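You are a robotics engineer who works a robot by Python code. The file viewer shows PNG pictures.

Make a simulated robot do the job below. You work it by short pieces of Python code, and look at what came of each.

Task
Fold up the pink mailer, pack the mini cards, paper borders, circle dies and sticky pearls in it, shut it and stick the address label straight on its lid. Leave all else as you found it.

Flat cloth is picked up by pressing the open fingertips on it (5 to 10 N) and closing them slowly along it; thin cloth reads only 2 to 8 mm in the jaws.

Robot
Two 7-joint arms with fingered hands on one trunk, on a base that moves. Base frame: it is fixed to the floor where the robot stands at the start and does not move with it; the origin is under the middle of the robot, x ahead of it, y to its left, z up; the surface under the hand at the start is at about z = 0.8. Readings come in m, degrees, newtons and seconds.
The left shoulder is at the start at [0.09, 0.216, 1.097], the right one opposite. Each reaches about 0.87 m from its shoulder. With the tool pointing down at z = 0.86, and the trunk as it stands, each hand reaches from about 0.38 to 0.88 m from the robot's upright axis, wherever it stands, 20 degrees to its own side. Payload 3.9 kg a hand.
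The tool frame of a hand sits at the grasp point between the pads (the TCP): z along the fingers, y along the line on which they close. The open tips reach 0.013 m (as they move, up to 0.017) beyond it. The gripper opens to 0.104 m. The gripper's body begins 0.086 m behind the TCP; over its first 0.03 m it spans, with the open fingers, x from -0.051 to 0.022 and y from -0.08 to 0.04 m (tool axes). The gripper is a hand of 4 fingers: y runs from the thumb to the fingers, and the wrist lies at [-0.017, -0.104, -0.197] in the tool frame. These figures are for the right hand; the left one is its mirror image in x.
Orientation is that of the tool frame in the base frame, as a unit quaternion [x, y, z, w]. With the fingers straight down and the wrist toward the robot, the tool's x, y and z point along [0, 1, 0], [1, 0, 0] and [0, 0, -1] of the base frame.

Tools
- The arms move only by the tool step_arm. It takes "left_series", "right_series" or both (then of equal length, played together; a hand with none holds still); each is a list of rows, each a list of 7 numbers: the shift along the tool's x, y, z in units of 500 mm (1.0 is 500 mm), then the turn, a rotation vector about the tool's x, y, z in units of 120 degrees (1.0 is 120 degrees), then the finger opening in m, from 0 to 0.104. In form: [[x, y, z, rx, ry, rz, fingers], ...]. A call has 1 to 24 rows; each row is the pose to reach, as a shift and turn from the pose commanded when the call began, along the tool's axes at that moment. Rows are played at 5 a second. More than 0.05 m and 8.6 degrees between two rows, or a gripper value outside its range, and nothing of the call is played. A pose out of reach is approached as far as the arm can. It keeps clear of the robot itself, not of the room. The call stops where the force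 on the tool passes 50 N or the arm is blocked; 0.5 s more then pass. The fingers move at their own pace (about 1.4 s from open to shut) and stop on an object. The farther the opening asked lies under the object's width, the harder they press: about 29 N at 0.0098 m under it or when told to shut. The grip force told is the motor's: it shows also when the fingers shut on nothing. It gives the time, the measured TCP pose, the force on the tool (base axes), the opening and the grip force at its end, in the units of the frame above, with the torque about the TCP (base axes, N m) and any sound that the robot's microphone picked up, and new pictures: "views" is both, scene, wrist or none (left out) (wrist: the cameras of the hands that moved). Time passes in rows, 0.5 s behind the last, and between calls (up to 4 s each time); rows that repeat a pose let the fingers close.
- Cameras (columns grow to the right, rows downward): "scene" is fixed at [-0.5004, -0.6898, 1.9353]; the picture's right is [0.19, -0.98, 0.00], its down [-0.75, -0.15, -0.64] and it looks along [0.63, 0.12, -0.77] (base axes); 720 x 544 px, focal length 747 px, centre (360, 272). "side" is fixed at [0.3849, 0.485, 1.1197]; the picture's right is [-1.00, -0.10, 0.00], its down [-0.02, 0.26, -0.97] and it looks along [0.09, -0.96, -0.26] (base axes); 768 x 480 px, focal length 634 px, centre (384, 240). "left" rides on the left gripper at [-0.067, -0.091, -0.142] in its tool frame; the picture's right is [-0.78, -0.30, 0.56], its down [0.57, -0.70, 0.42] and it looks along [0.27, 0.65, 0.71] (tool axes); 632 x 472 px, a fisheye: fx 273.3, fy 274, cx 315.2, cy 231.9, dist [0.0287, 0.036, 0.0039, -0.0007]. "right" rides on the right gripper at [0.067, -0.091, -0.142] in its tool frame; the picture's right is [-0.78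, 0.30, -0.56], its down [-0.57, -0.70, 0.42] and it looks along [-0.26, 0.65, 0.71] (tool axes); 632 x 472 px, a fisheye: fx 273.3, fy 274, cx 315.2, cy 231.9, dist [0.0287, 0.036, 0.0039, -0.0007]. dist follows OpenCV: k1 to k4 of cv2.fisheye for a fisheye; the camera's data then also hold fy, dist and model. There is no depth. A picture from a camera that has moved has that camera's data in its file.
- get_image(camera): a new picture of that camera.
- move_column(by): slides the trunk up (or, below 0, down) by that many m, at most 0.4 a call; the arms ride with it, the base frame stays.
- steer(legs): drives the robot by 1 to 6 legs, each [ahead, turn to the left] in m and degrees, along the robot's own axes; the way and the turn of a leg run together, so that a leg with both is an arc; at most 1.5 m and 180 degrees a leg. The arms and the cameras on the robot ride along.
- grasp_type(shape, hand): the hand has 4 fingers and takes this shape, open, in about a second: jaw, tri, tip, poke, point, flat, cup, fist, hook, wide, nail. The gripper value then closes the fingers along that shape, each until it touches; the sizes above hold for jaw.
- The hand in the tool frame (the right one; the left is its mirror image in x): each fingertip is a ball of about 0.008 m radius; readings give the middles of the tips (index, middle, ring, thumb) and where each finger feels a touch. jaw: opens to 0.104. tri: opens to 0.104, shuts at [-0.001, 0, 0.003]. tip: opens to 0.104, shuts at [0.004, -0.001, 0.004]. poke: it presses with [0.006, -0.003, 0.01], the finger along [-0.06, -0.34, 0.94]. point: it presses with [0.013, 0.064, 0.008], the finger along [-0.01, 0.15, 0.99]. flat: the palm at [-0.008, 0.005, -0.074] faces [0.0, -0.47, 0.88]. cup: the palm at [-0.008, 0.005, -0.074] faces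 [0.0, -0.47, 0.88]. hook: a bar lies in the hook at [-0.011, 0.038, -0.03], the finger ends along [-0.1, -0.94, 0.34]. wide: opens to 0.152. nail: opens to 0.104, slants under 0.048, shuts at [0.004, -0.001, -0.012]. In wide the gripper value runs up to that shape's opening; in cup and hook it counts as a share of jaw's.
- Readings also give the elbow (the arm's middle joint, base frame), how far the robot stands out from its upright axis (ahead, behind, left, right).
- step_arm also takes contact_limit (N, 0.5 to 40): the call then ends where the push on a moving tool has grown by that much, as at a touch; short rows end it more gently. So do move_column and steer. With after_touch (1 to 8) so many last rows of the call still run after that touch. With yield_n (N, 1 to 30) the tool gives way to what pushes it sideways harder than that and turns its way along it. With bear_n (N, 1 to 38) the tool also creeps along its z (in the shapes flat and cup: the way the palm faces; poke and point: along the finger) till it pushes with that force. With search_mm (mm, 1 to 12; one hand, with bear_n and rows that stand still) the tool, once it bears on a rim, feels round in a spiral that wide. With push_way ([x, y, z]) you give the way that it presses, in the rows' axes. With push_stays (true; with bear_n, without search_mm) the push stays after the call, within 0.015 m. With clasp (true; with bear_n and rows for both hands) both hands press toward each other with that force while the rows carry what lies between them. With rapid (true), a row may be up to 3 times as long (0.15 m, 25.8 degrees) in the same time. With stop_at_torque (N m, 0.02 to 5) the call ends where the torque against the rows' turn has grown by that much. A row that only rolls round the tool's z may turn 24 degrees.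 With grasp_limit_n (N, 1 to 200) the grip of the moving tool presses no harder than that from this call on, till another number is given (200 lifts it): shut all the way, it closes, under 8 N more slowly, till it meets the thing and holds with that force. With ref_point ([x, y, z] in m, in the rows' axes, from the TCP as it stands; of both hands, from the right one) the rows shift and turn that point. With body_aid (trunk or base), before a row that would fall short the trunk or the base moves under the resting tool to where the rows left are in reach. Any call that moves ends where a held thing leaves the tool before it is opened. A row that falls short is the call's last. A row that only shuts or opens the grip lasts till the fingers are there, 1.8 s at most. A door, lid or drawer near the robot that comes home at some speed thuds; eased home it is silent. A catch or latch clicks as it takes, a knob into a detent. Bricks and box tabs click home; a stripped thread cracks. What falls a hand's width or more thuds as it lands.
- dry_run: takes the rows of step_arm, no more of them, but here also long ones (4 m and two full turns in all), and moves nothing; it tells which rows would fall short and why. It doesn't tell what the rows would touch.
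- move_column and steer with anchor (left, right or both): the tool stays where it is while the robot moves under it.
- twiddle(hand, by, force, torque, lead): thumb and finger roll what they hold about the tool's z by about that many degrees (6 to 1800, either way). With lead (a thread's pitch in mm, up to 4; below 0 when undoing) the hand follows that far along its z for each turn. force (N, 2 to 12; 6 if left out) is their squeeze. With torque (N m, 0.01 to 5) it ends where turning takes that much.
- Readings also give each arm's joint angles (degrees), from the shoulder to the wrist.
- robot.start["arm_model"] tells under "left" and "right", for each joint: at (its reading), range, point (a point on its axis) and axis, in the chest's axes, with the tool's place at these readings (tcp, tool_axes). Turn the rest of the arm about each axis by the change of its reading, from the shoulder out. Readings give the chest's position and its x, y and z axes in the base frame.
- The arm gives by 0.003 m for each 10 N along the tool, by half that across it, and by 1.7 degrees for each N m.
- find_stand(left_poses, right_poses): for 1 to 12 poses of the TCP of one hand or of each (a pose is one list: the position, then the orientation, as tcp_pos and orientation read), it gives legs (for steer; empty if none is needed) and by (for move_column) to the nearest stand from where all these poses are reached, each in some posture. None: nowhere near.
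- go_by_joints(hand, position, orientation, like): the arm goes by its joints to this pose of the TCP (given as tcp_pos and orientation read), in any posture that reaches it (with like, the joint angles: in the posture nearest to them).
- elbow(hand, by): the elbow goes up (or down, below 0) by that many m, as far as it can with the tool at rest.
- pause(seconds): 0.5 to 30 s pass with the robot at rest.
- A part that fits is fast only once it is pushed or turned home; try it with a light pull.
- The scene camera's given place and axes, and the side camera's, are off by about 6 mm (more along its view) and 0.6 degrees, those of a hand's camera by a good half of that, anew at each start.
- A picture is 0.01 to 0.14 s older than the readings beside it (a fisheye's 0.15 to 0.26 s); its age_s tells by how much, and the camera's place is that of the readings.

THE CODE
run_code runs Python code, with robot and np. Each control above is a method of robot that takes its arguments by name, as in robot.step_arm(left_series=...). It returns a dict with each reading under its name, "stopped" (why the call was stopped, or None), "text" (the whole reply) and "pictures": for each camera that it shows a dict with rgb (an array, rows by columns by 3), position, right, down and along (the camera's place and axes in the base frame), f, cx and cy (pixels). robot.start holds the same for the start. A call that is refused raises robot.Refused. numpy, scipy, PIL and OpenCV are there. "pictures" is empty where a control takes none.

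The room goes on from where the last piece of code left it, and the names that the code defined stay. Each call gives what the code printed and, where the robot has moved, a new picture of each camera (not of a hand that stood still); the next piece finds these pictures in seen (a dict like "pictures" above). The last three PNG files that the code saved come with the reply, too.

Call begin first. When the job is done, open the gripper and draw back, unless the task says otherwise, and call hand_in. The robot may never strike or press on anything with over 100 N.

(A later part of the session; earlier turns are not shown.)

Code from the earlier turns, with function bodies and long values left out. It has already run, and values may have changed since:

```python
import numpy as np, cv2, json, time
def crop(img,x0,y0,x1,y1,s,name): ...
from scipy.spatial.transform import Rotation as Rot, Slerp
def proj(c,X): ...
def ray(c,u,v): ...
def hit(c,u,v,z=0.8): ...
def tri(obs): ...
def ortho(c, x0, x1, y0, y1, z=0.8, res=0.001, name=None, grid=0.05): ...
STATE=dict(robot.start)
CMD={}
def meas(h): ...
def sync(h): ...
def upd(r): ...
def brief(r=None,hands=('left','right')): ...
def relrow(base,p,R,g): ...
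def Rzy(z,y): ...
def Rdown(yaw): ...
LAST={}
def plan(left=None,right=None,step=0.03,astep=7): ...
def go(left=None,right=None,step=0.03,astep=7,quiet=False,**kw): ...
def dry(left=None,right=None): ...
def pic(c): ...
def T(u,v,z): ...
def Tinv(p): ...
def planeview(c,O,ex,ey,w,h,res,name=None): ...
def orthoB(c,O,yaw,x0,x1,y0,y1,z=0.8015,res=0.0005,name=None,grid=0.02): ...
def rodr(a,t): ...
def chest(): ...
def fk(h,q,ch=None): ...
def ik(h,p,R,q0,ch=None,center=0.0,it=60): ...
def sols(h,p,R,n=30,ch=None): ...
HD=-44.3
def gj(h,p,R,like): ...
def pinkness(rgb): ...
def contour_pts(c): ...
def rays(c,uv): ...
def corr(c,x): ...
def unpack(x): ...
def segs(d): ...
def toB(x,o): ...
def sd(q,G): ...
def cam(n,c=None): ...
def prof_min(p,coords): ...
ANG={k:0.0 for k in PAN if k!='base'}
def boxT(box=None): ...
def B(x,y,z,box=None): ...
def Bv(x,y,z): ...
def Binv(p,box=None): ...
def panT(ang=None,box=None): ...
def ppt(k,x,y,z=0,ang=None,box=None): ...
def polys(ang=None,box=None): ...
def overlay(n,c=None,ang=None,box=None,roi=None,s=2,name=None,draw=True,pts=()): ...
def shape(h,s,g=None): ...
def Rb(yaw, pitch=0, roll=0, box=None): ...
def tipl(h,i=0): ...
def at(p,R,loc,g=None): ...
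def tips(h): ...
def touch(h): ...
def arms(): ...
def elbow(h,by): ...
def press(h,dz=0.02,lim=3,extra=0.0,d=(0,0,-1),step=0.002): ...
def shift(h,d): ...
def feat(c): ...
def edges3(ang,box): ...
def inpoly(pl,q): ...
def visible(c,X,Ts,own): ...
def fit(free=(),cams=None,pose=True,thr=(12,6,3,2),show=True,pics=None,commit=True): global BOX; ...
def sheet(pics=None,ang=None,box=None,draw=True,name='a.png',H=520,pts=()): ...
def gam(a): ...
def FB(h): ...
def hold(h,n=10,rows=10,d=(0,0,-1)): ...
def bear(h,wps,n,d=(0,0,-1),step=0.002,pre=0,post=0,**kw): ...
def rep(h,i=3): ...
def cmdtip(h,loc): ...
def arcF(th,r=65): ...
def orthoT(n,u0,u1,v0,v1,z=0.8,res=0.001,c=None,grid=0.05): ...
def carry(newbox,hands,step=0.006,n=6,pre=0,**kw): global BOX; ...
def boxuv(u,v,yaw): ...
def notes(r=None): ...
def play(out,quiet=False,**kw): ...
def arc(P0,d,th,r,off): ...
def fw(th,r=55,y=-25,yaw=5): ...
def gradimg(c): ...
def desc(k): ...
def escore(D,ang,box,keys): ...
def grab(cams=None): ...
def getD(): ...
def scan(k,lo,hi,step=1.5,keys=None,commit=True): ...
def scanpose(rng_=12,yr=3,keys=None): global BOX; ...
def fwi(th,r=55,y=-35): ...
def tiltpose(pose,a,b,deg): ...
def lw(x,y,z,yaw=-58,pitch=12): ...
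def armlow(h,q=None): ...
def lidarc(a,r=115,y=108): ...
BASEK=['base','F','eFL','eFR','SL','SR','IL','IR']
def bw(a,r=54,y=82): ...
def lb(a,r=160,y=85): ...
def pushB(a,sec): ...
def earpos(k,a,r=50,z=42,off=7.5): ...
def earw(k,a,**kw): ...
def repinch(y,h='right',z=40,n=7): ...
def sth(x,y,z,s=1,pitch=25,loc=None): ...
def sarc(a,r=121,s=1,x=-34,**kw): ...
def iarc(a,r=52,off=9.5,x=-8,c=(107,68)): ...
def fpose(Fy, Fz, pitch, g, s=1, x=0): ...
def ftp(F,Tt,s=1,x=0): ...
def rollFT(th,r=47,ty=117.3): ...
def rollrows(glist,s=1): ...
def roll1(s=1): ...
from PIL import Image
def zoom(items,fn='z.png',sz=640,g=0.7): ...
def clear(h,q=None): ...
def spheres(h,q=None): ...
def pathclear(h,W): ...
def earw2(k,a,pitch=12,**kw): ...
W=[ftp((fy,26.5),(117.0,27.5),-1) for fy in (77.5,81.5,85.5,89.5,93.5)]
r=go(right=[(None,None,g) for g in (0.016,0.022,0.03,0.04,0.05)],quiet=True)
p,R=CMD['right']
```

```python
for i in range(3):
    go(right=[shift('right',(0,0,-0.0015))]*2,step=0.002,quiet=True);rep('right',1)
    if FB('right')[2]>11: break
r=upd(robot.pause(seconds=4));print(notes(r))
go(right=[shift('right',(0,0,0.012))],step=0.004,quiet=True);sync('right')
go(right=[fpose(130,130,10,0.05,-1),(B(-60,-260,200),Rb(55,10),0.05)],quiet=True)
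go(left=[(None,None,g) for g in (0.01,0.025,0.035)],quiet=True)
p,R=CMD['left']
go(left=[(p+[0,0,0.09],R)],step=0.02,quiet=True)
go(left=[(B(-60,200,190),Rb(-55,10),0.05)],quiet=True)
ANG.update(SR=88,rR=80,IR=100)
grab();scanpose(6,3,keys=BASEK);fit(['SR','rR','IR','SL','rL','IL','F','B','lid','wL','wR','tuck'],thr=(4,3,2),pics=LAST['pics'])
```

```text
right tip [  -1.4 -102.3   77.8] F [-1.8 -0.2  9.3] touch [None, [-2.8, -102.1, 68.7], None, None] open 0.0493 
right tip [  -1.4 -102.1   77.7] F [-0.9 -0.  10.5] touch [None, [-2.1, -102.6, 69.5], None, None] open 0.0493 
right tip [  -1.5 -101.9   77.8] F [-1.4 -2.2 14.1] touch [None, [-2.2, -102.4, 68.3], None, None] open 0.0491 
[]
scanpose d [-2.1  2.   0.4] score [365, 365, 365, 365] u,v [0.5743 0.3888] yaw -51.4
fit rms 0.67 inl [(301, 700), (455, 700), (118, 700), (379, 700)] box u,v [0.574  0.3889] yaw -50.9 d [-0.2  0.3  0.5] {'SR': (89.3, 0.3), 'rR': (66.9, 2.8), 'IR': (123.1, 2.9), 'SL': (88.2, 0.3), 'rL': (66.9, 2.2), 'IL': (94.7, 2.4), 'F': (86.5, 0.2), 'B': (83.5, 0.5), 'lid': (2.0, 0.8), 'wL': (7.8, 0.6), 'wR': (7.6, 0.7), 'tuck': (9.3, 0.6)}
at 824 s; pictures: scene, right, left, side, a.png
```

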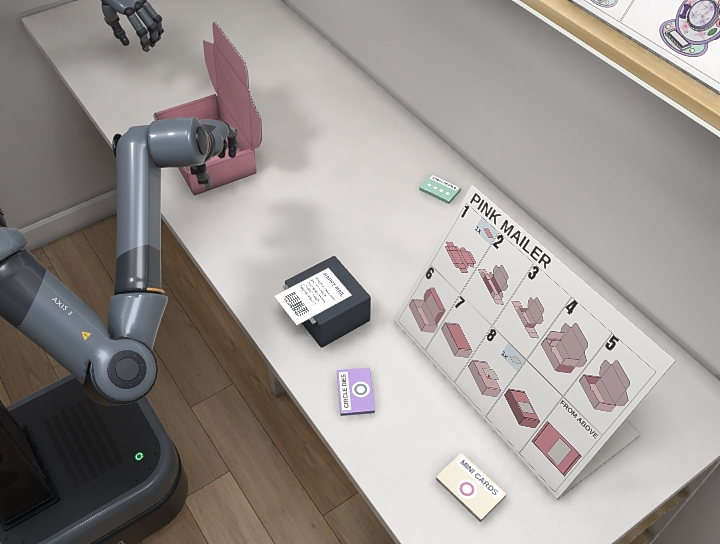

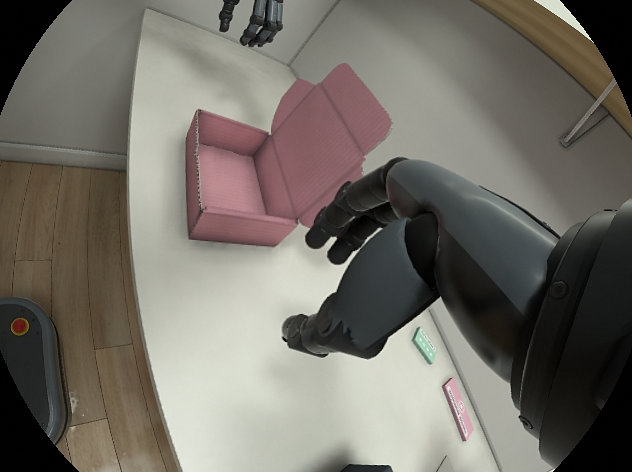

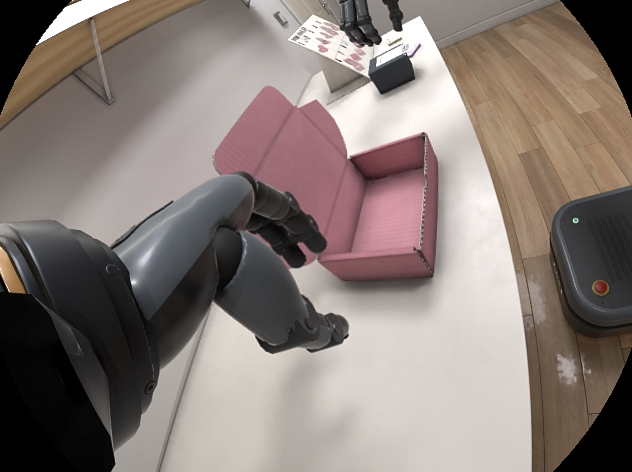

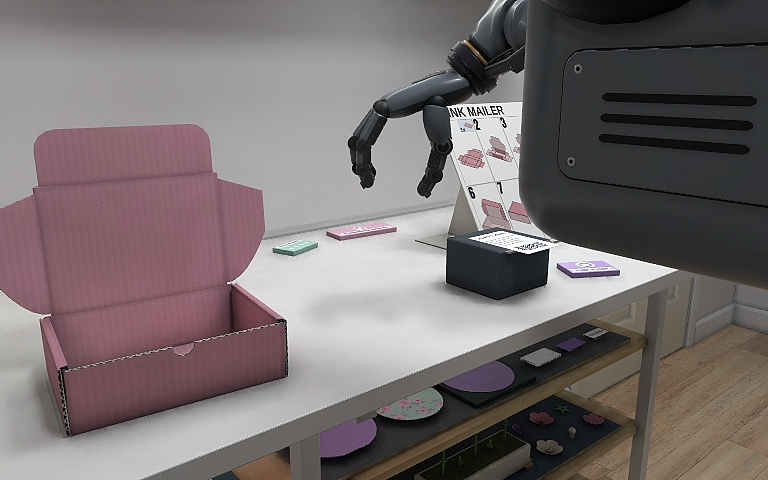

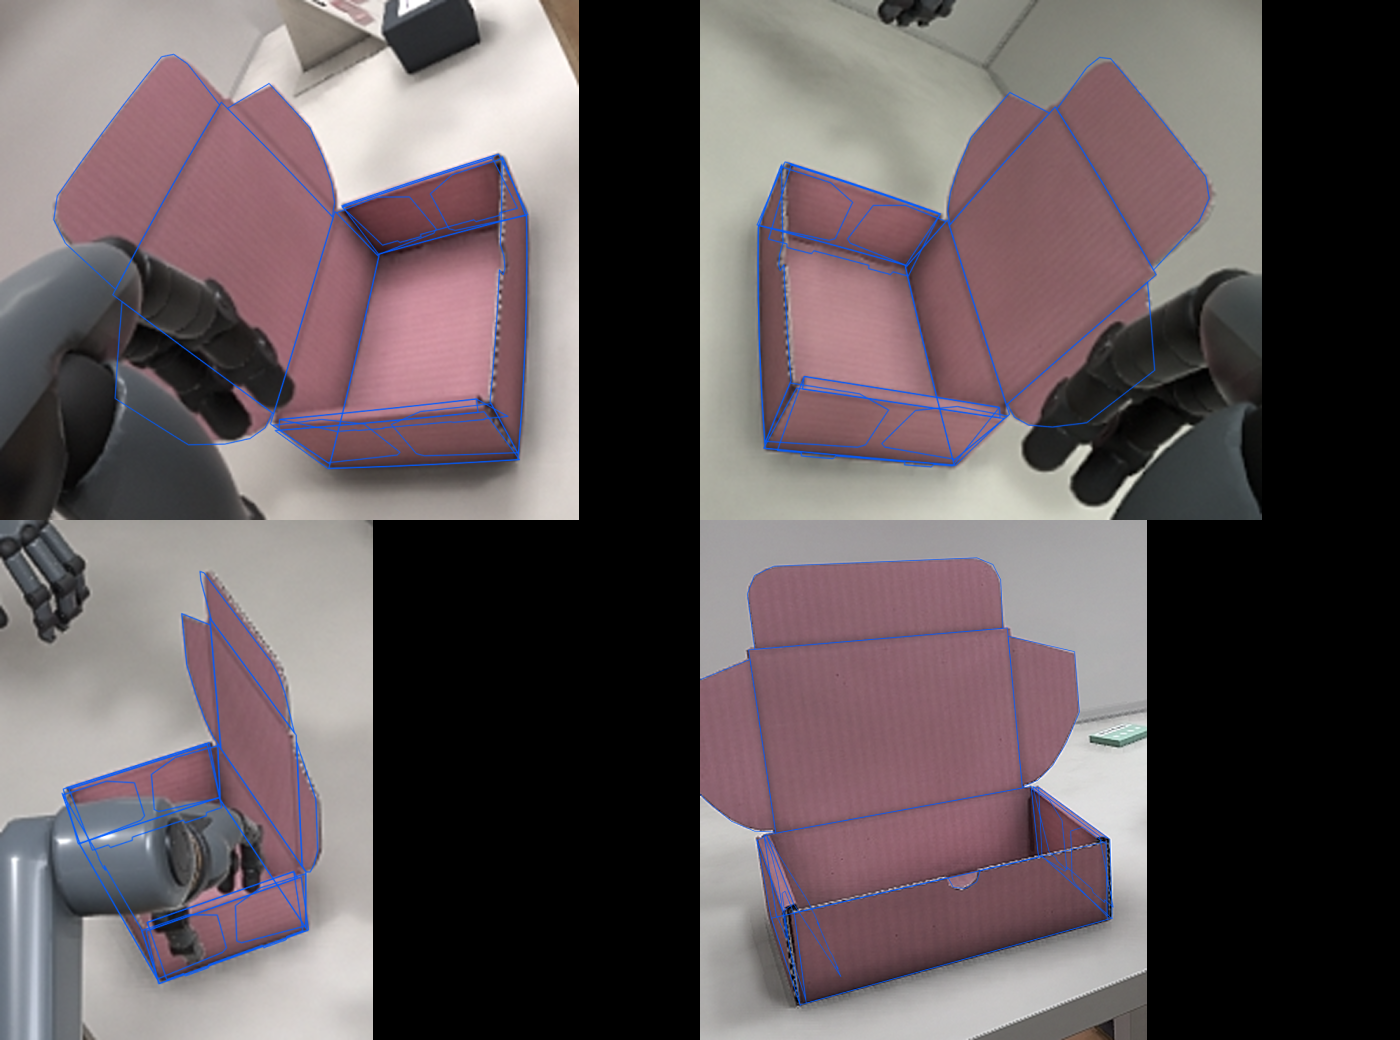

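```python
ANG.update(SL=88.5,rL=78,IL=103,SR=88.5,rR=78,IR=103,B=85.5,lid=0,tuck=4)
P=LAST['pics']
zoom([('scene',T(0.553,-0.537,0.81),55),('scene',T(0.50,-0.287,0.81),55),('scene',T(0.93,0.03,0.81),40),('side',T(0.92,-0.08,0.81),80)],g=1)
```

```text
at 824 s; pictures: z.png
```

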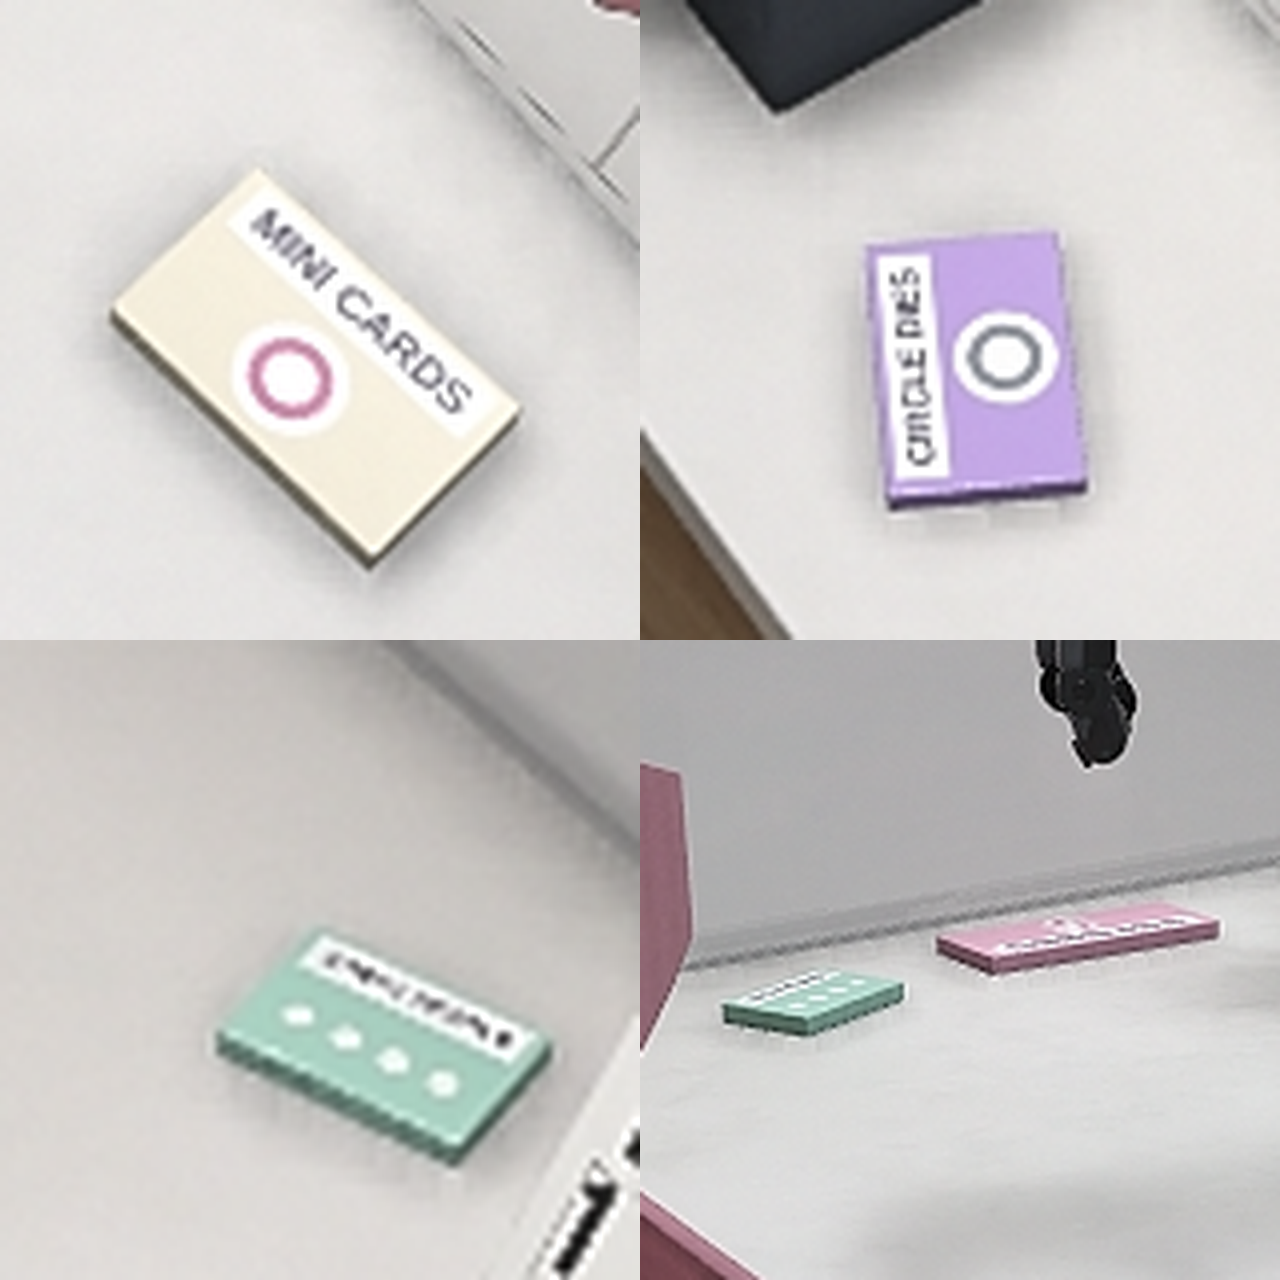

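```python
def unz(n,p,w,pts,sz=640,pics=None):
    c=cam(n,(pics or LAST['pics'])[n]);u,v=proj(c,np.array([p]))[0];x0,y0,x1,y1=int(u-w),int(v-w),int(u+w),int(v+w)
    return c,[(x0+(a%sz+.5)*(x1-x0)/sz-.5,y0+(b%sz+.5)*(y1-y0)/sz-.5) for a,b in pts]
def rect(c,px,z):
    Q=np.array([Tinv(hit(c,u,v,z))[:2] for u,v in px]);e1=(Q[1]-Q[0]+Q[2]-Q[3])/2;e2=(Q[3]-Q[0]+Q[2]-Q[1])/2
    print('centre',Q.mean(0).round(4),'e1 %.1f mm @%.1f'%(np.linalg.norm(e1)*1e3,np.degrees(np.arctan2(e1[1],e1[0]))),'e2 %.1f mm @%.1f'%(np.linalg.norm(e2)*1e3,np.degrees(np.arctan2(e2[1],e2[0]))));return Q
def thick(c,top,bot):
    b=hit(c,*bot,0.8);d=ray(c,*top);t=((b-c['position'])[:2]@d[:2])/(d[:2]@d[:2]);return round(float((c['position']+t*d)[2]-0.8),4)
c,px=unz('scene',T(0.553,-0.537,0.81),55,[(258,167),(523,408),(374,556),(111,306),(369,572)]);print('cards',thick(c,px[2],px[4]));rect(c,px[:4],0.812)
c,px=unz('scene',T(0.50,-0.287,0.81),55,[(864,244),(888,492),(1088,479),(1057,231),(889,511)]);print('dies',thick(c,px[1],px[4]));rect(c,px[:4],0.81)
c,px=unz('scene',T(0.93,0.03,0.81),40,[(318,924),(553,1040),(458,1148),(216,1032),(455,1168)]);print('pearls',thick(c,px[2],px[4]));rect(c,px[:4],0.81)
c,px=unz('side',T(0.92,-0.08,0.81),80,[(826,968),(904,981),(807,1019),(723,1004),(807,1037)]);print('pearls',thick(c,px[2],px[4]));rect(c,px[:4],0.81)
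c,px=unz('side',T(0.92,-0.08,0.81),80,[(937,937),(1164,903),(1219,920),(994,958),(994,975)]);print('borders',thick(c,px[3],px[4]));rect(c,px[:4],0.811)
print(STATE['robot x, y, heading'],Tinv([*STATE['robot x, y, heading'][:2],0]))
```

```text
cards 0.011
centre [ 0.5448 -0.5424] e1 94.1 mm @-82.3 e2 59.2 mm @-172.5
dies 0.0112
centre [ 0.4965 -0.2977] e1 83.7 mm @-119.6 e2 57.7 mm @-30.9
pearls 0.0074
centre [0.9269 0.0015] e1 74.6 mm @-71.4 e2 50.2 mm @-160.6
pearls 0.0085
centre [0.9223 0.0041] e1 48.3 mm @-161.4 e2 76.5 mm @110.2
borders 0.0087
centre [ 0.9381 -0.1665] e1 138.1 mm @-95.6 e2 51.1 mm @176.3
[0.1653, 0.1683, -44.7] [0.0007 0.2359 0.    ]
at 824 s; pictures: none, as the robot has not moved
```

```python
go(left=[fpose(130,130,5,0.05,1),fpose(102,88,5,0.05,1)],step=0.02,quiet=True);rep('left',1)
go(left=[fpose(102,83,5,0.05,1)],step=0.005,quiet=True)
press('left',0.015,2)
for i in range(5):
    go(left=[shift('left',(0,0,-0.0018))]*2,step=0.002,quiet=True);rep('left',1)
    if FB('left')[2]>10: break
r=upd(robot.pause(seconds=3));print(notes(r))
go(left=[shift('left',(0,0,0.014))],step=0.004,quiet=True);sync('left')
go(right=[(T(0.50,-0.02,1.02),Rdown(HD+25),0.05)],quiet=True)
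go(left=[(B(-10,105,95),Rb(-90,0),0.04),(B(-10,105,42),Rb(-90,0),0.04)],step=0.012,quiet=True);print(FB('left'))
go(left=[(None,None,0.0)]*3,grasp_limit_n=15,quiet=True);rep('left',1)
r=carry(boxuv(0.585,0.27,-43.5),['left']);print(FB('left'),STATE['left_joint angles'])
grab();scanpose(12,6,keys=BASEK);fit(['F','B','lid'],thr=(4,3,2),pics=LAST['pics'])
```

```text
left tip [  0.8 101.7  88.9] F [-0.3 -0.2 -1.1] touch None open 0.0491 
left contact F [-0.3, 0.5, 1.1] tip [-21.4 103.4  77.6] touch [None, [-1.7, 105.0, 68.1], None, None]
left tip [ -0.2 103.7  77.7] F [-0.2  0.8  1.9] touch [None, [-1.2, 104.8, 67.9], None, None] open 0.0497 
left tip [  0.3 102.   78.2] F [-1.1 -0.3  6.1] touch [None, [-1.0, 103.3, 69.0], None, None] open 0.05 
left tip [  0.2 103.5  78.7] F [0.5 0.5 6.2] touch [None, [-1.8, 103.3, 69.3], None, None] open 0.0499 
left tip [ -0.4 103.6  78.4] F [-0.3  1.3  9.4] touch [None, [-0.9, 102.7, 68.7], None, None] open 0.0494 
left tip [ -1.3 100.8  78.3] F [-1.8  0.5 12.7] touch [None, [-3.6, 100.9, 68.0], None, None] open 0.0495 
[]
[ 0.1  0.2 -0.5]
left tip [-1.1 98.  38. ] F [-0.6 -0.1 -0.2] touch [[-20.5, 103.4, 37.5], [-0.9, 103.1, 37.7], [17.4, 103.7, 41.7], [-12.8, 113.0, 38.3]] open 0.0014 
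left p [ 0.6719 -0.1324  0.8422] F [-0.3, 0.1, -0.5] T [-0.01, 0.01, -0.01] open 0.0013 gf 14.6
[-0.3 -0.1 -0.5] [47.1, 53.0, -54.4, 91.3, 98.8, -60.9, -55.1]
scanpose d [ 7.2 -5.7  4.5] score [345, 345, 345, 345] u,v [0.5941 0.271 ] yaw -39.0
fit rms 0.79 inl [(322, 700), (374, 700), (111, 700), (312, 700)] box u,v [0.5939 0.2731] yaw -38.9 d [1.3 1.7 0.1] {'F': (87.2, 0.2), 'B': (82.8, 0.3), 'lid': (4.0, 0.3)}
at 848 s; pictures: scene, right, left, side, a.png
```

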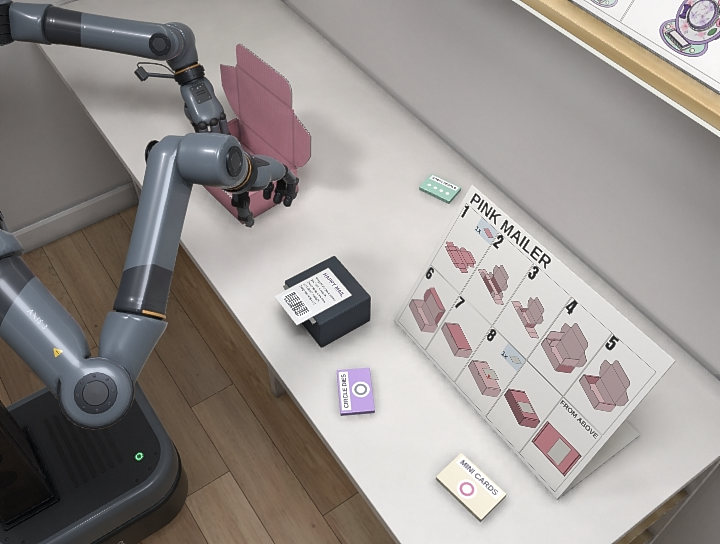

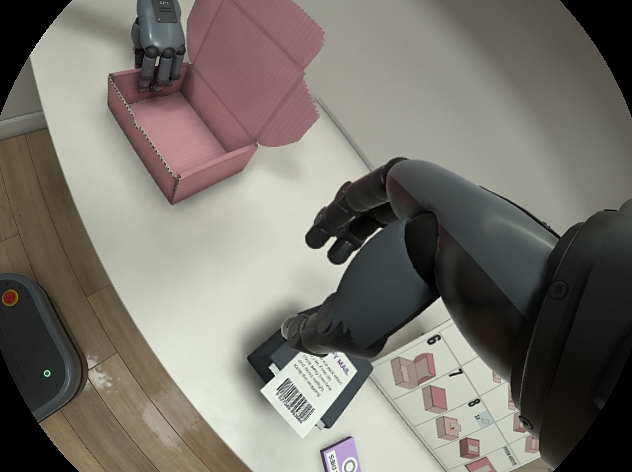

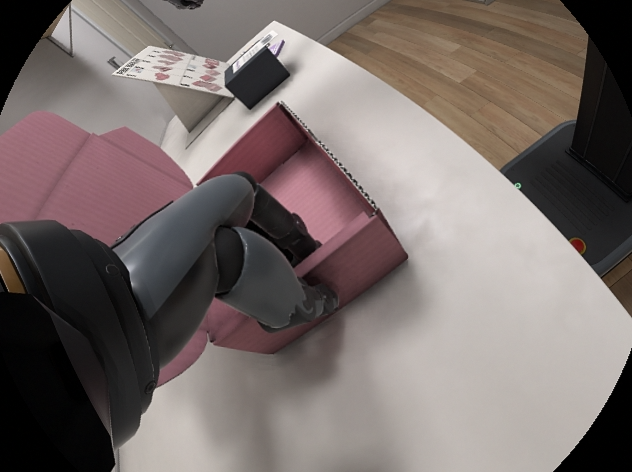

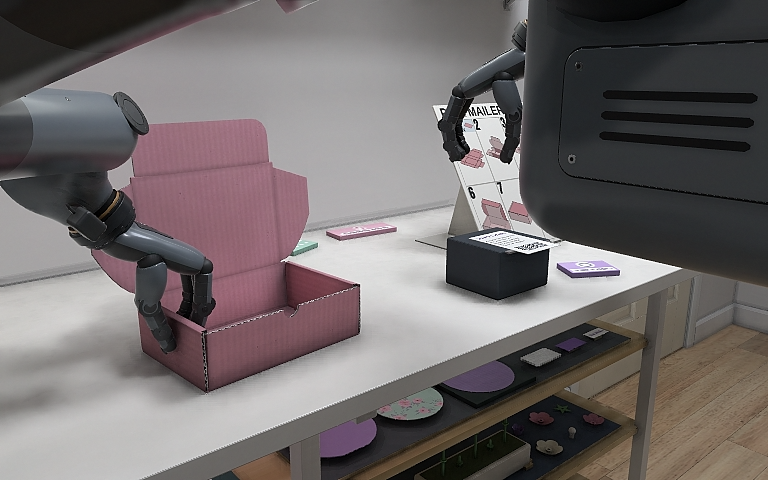

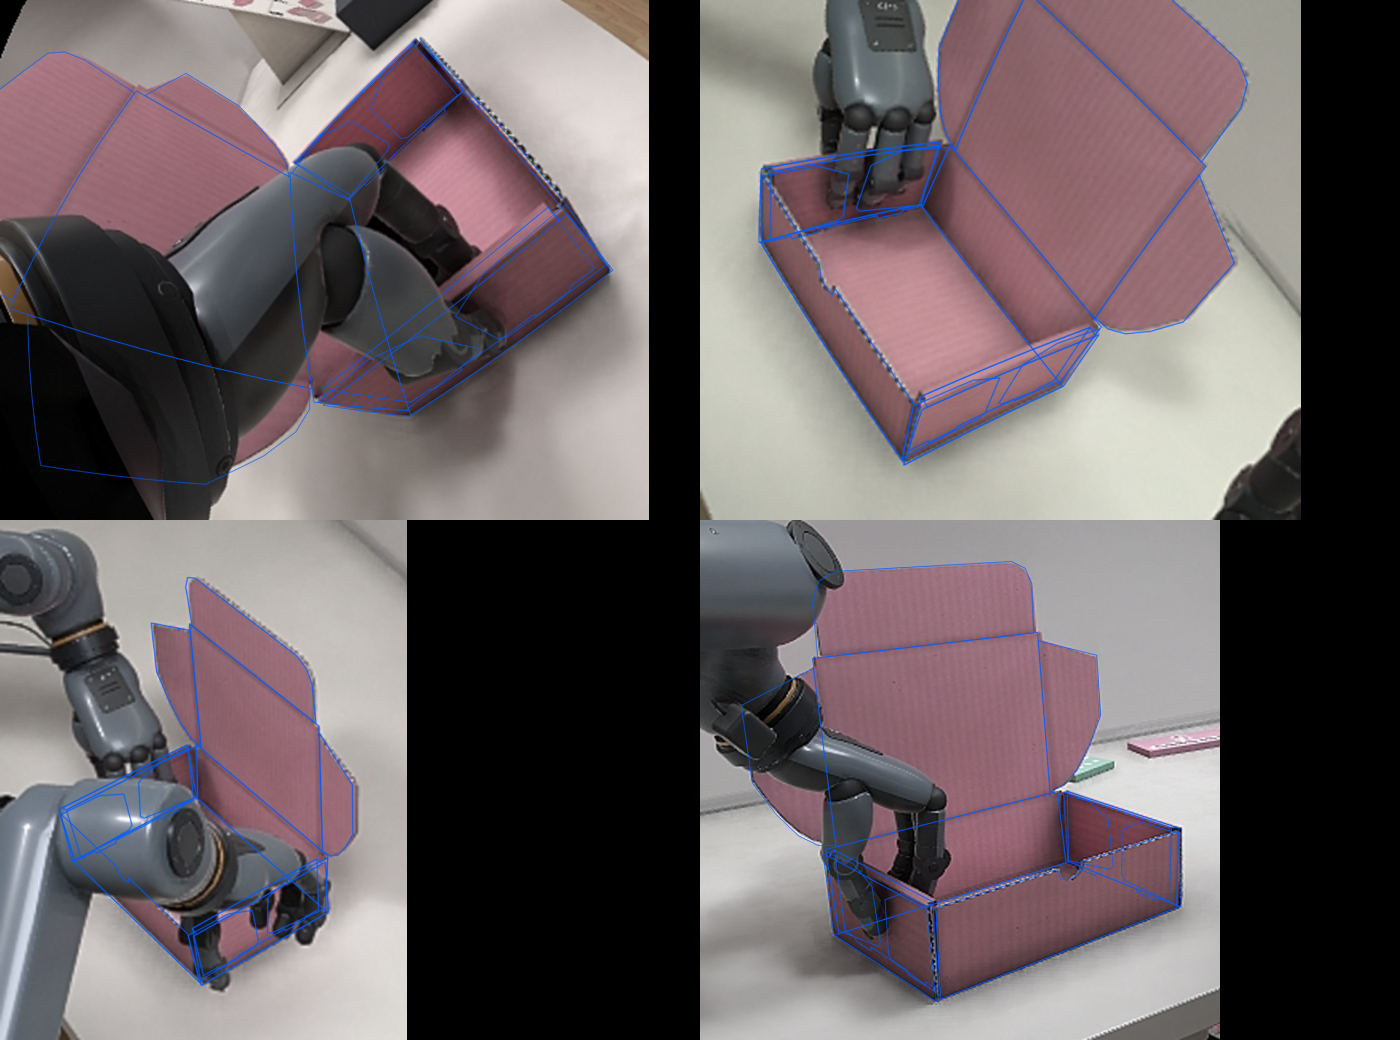

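```python
go(left=[(None,None,g) for g in (0.015,0.03,0.04)],quiet=True)
p,R=CMD['left']
go(left=[(p+[0,0,0.10],R)],step=0.02,quiet=True)
go(left=[(T(0.47,0.46,1.04),Rdown(HD-25)*Rot.from_euler('x',-15,degrees=True),0.05)],right=[(T(0.47,0.0,1.04),Rdown(HD+25)*Rot.from_euler('x',-15,degrees=True),0.08)],quiet=True)
print(STATE['left_joint angles'],STATE['right_joint angles'],Tinv(STATE['left_elbow']),Tinv(STATE['right_elbow']),STATE['stands out'])
def rob(): 
    x,y,h=STATE['robot x, y, heading'];q=Tinv([x,y,0]);return (round(q[0],3),round(q[1],3),round(h-HD,1))
def drive(legs,**kw):
    r=upd(robot.steer(legs=legs,**kw));LAST['r']=r;sync('left');sync('right');print('robot u,v,hd',rob(),r['stopped'],notes(r));return r
print(rob())
drive([[0,-89.6],[0.256,0],[0,90]])
```

```text
[17.7, 126.9, -41.1, 144.3, 3.7, -10.3, 102.8] [13.5, -9.8, 13.3, 143.9, 17.2, -110.2, -24.5] [0.0794 0.7039 1.3718] [0.1703 0.0622 0.9374] [0.539, 0.241, 0.544, 0.363]
(np.float64(0.001), np.float64(0.236), -0.4)
robot u,v,hd (np.float64(0.009), np.float64(-0.017), -0.5) None []
at 864 s; pictures: scene, right, left, side
```

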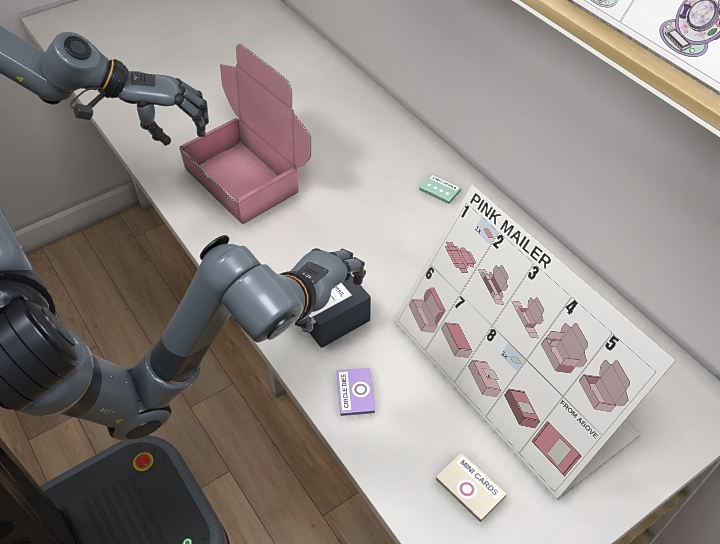

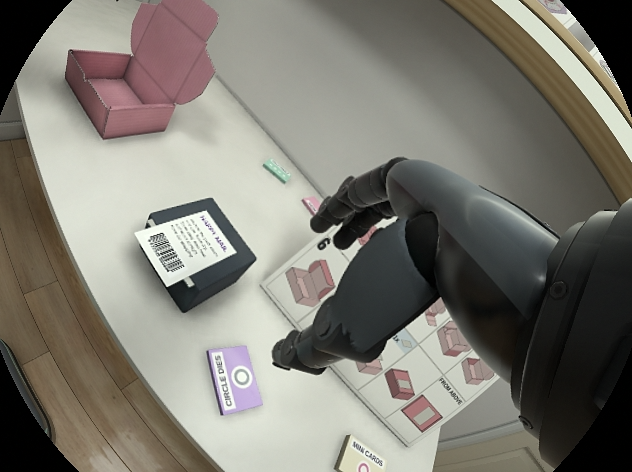

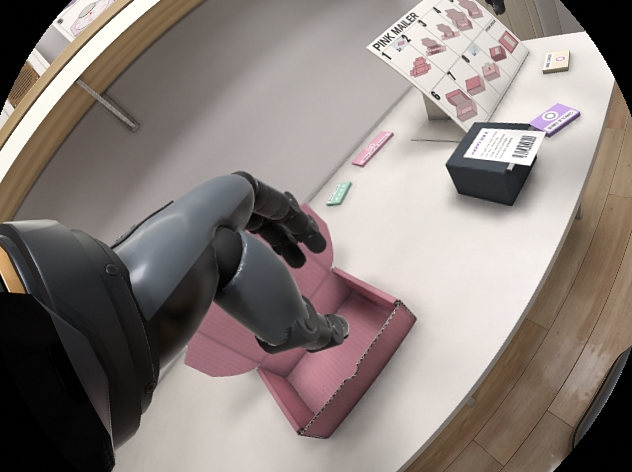

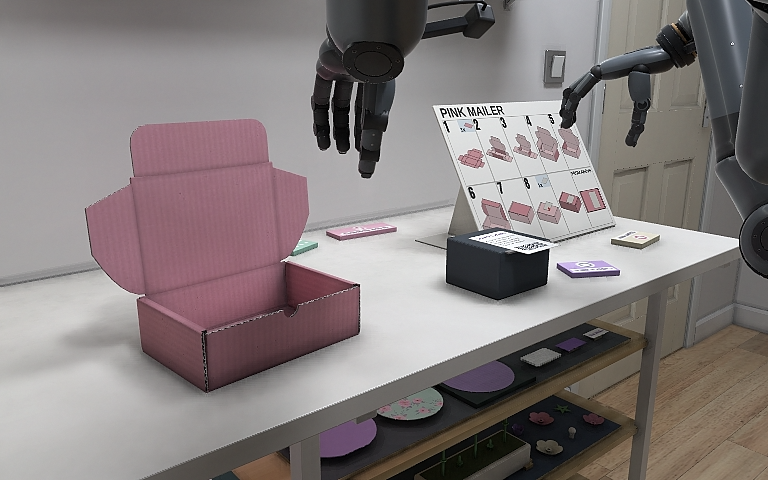

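```python
def Rt(yaw,pitch=0,roll=0): return Rdown(HD+yaw)*Rot.from_euler('x',-pitch,degrees=True)*Rot.from_euler('y',roll,degrees=True)
def jpath(h,q1,n=8):
    q0=np.array(STATE[h+'_joint angles'])
    for t in np.linspace(0,1,n+1):
        q=q0+(np.array(q1)-q0)*t;p,R,pts,axs=fk(h,q);print(Tinv(p).round(3),'elb',Tinv(pts[3]).round(2),clear(h,q))
pH=T(0.53,-0.53,0.97);RH=Rt(7.6)
q,err,mg,pts=ik('right',pH,RH,[0,45,-20,110,20,-70,20],center=0.3);print(q.round(),err,mg,Tinv(pts[3]))
jpath('right',q)
```

```text
[ -7.  72.  12. 104.  74. -62.   0.] 7.970739167799809e-07 39.91163640519332 [ 0.0818 -0.5159  1.1215]
[ 0.472 -0.256  1.041] elb [ 0.17 -0.19  0.94] {'disp': 0.213, 'sheet': 0.316, 'table': 0.297, 'wall': 0.573}
[ 0.494 -0.277  1.024] elb [ 0.16 -0.24  0.93] {'disp': 0.213, 'sheet': 0.288, 'table': 0.283, 'wall': 0.549}
[ 0.511 -0.302  1.005] elb [ 0.15 -0.29  0.93] {'disp': 0.226, 'sheet': 0.263, 'table': 0.266, 'wall': 0.53}
[ 0.522 -0.33   0.985] elb [ 0.14 -0.35  0.94] {'disp': 0.226, 'sheet': 0.243, 'table': 0.249, 'wall': 0.515}
[ 0.528 -0.363  0.968] elb [ 0.12 -0.39  0.97] {'disp': 0.235, 'sheet': 0.227, 'table': 0.234, 'wall': 0.505}
[ 0.53  -0.401  0.955] elb [ 0.11 -0.43  0.99] {'disp': 0.253, 'sheet': 0.217, 'table': 0.223, 'wall': 0.5}
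[ 0.53  -0.442  0.95 ] elb [ 0.1  -0.47  1.03] {'disp': 0.274, 'sheet': 0.214, 'table': 0.219, 'wall': 0.498}
[ 0.53  -0.486  0.955] elb [ 0.09 -0.5   1.07] {'disp': 0.304, 'sheet': 0.216, 'table': 0.224, 'wall': 0.497}
[ 0.53 -0.53  0.97] elb [ 0.08 -0.52  1.12] {'disp': 0.34, 'sheet': 0.224, 'table': 0.24, 'wall': 0.498}
at 864 s; pictures: none, as the robot has not moved
```

```python
gj('right',pH,RH,q)
go(right=(None,None,0.085),quiet=True)
c=cam('right')
def otop(c,u0,u1,v0,v1,z,res=0.0003):
    # image: up=+u, left=+v
    O=T(u1,v1,z);ex=T(0,-1,0)-T(0,0,0);ey=T(-1,0,0)-T(0,0,0)
    return planeview(c,O,ex,ey,v1-v0,u1-u0,res)
def item(c,uc,vc,z,hue,w=0.1,res=0.0003,show=True,thr=None):
    im=otop(c,uc-w,uc+w,vc-w,vc+w,z,res)
    lab=cv2.cvtColor(cv2.GaussianBlur(im,(0,0),1.5),cv2.COLOR_RGB2LAB).astype(float)
    return im
ims=[otop(cam(n),0.45,0.65,-0.64,-0.44,0.811) for n in ('right','scene')]
Image.fromarray(np.hstack(ims)).save('a.png');print(ims[0].shape)
```

```text
right p [ 0.0075 -0.7492  0.9692] F [-0.1, -0.6, -0.5] T [-0.01, 0.04, 0.03] open 0.0784 gf 0.0
[-5.9, 70.7, 12.3, 103.8, 73.5, -63.2, -1.0] [ 0.0819 -0.5147  1.1165]
(667, 667, 3)
at 867 s; pictures: scene, right, side, a.png
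```

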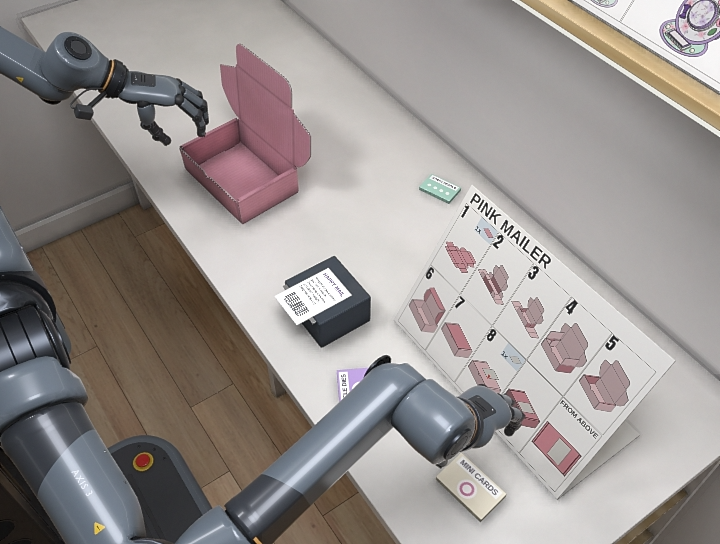

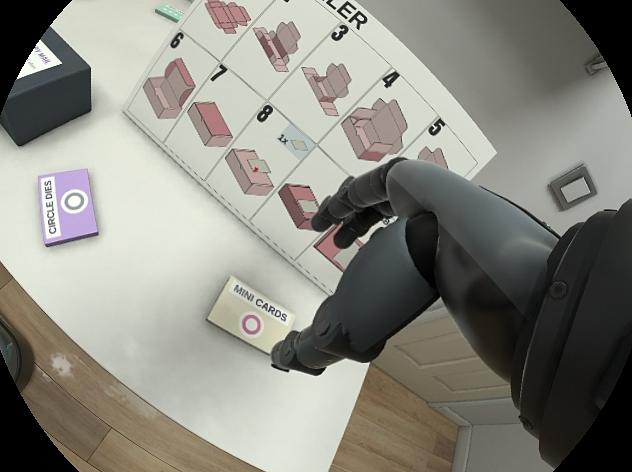

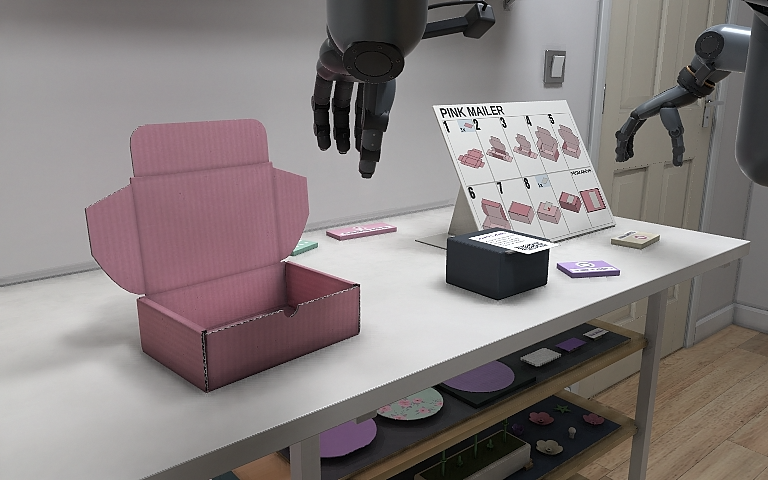

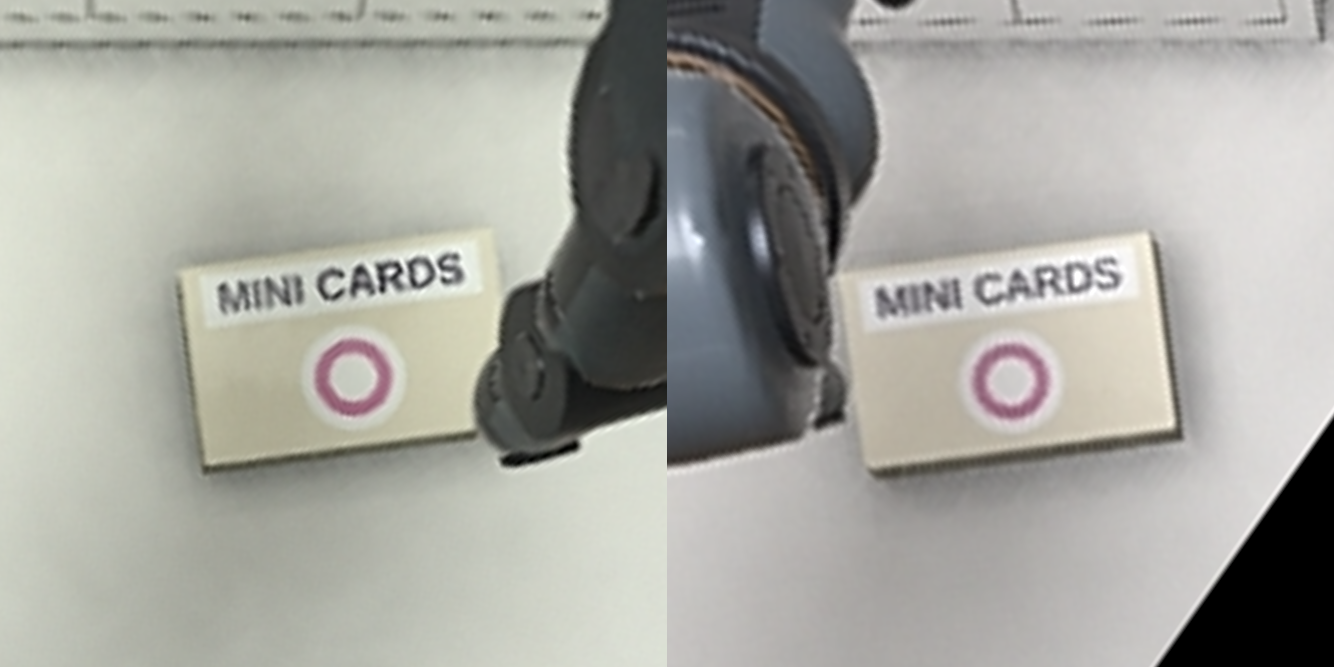

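```python
def ttips(h):
    p,R=meas(h); return np.array([Tinv(p+R.apply(t)) for t in STATE[h+'_fingertips']]).round(4)
def ttouch(h):
    t=LAST['r'].get(h+'_touch')
    if t is None: return None
    p,R=meas(h);return [None if not isinstance(x,(list,tuple)) else Tinv(p+R.apply(x)).round(4).tolist() for x in t]
def down(h,dz=0.02,lim=2):
    r=go(**{h:shift(h,(0,0,-dz))},step=0.002,contact_limit=lim,quiet=True)
    print('contact' if r['stopped'] else 'NO contact',STATE[h+'_contact_force'],'tcp',Tinv(meas(h)[0]).round(4),ttouch(h));return bool(r['stopped'])
R=Rt(7.3);pc=T(0.5456,-0.5443,0.8)+R.apply([0.005,0,0])
go(right=[(pc+[0,0,0.06],R,0.082),(pc+[0,0,0.028],R,0.082)],step=0.015,quiet=True)
go(right=[(pc+[0,0,0.022],R,0.082)],step=0.015,quiet=True);print(ttips('right'),clear('right'))
down('right',0.014)
grab(['right','side']);zoom([('right',pc,110),('side',pc,50)],g=1)
```

```text
[[ 0.5919 -0.5221  0.818 ]
 [ 0.5954 -0.5435  0.8184]
 [ 0.5981 -0.5666  0.8224]
 [ 0.4948 -0.5449  0.8195]] {'disp': 0.272, 'sheet': 0.146, 'table': 0.093, 'wall': 0.484}
contact [-0.8, 0.0, 1.3] tcp [ 0.5443 -0.538   0.8121] [None, [0.5944, -0.5394, 0.7995], None, None]
at 873 s; pictures: scene, right, side, z.png
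```

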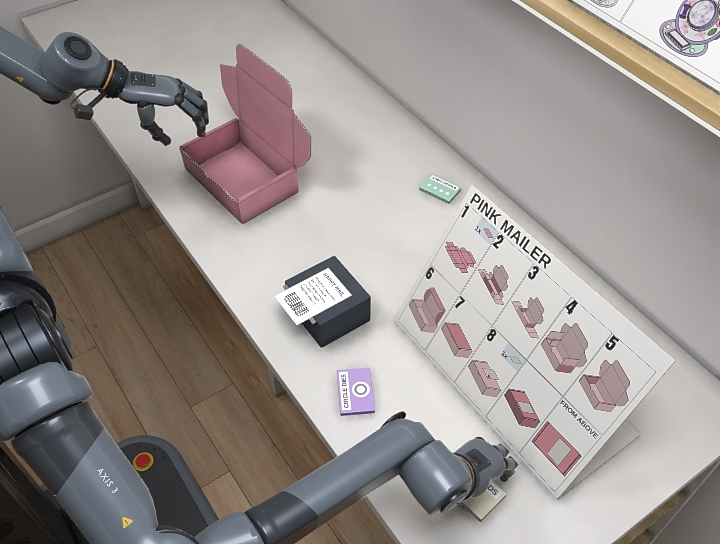

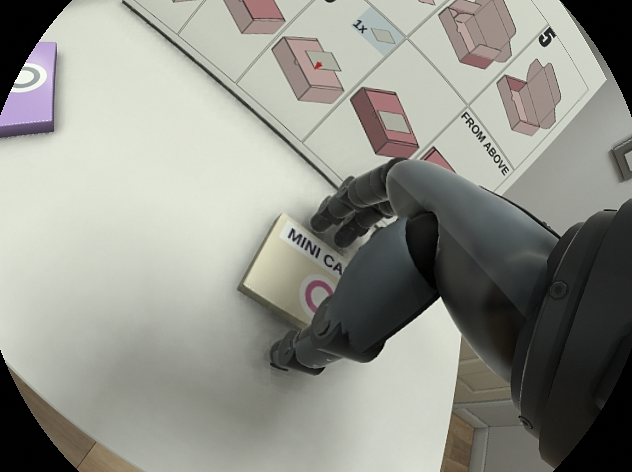

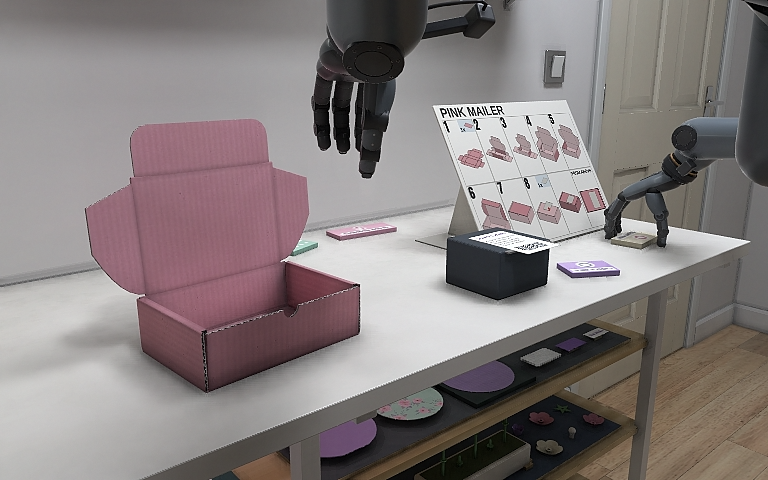

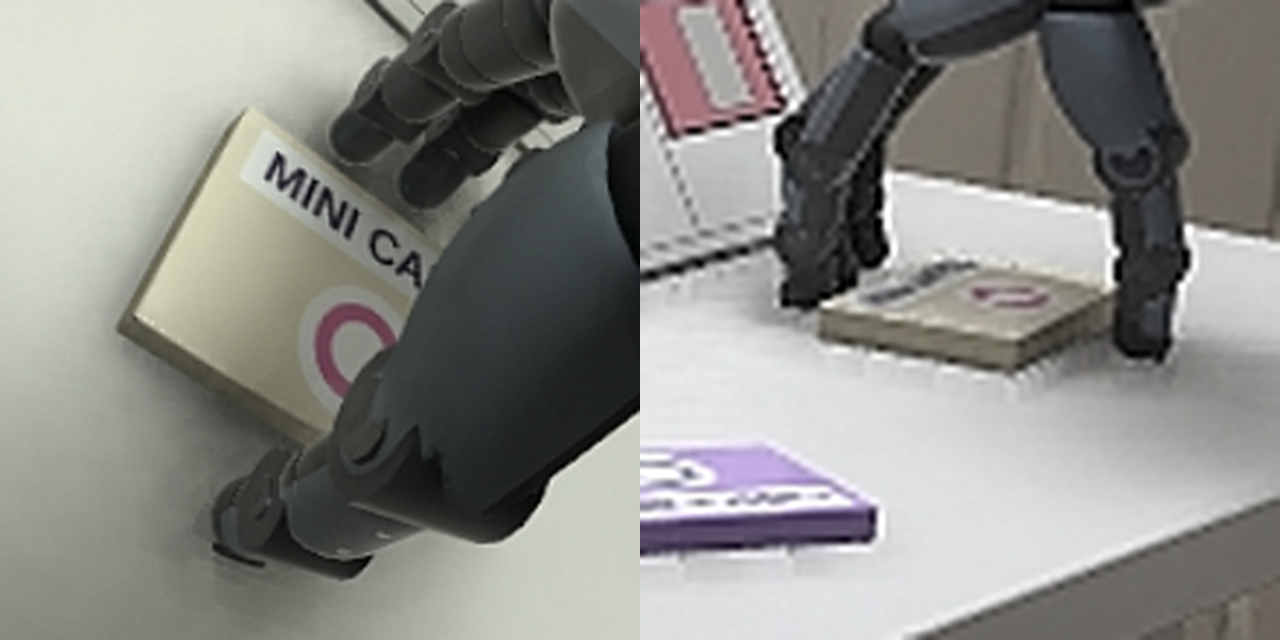

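```python
go(right=[(None,None,g) for g in (0.075,0.068,0.061,0.054,0.047,0.047,0.047)],grasp_limit_n=12,quiet=True)
print(STATE['right_opening'],STATE['right_grip_force'],STATE['right_contact_force'],ttouch('right'))
go(right=[shift('right',(0,0,0.03))],step=0.006,quiet=True)
print(STATE['right_opening'],STATE['right_grip_force'],STATE['right_contact_force'],ttouch('right'))
grab(['right','side']);zoom([('right',pc+[0,0,0.03],110),('side',pc+[0,0,0.03],50)],g=1)
```

```text
0.0545 11.7 [0.3, 0.0, 1.0] [[0.5723, -0.5245, 0.8071], [0.5765, -0.5449, 0.8085], [0.5795, -0.5671, 0.8113], [0.5146, -0.5416, 0.8094]]
0.0544 12.0 [-0.2, 0.1, -0.4] [[0.5735, -0.5257, 0.838], [0.5754, -0.5452, 0.8385], [0.5799, -0.5665, 0.841], [0.5148, -0.5421, 0.8388]]
at 877 s; pictures: scene, right, side, z.png
```

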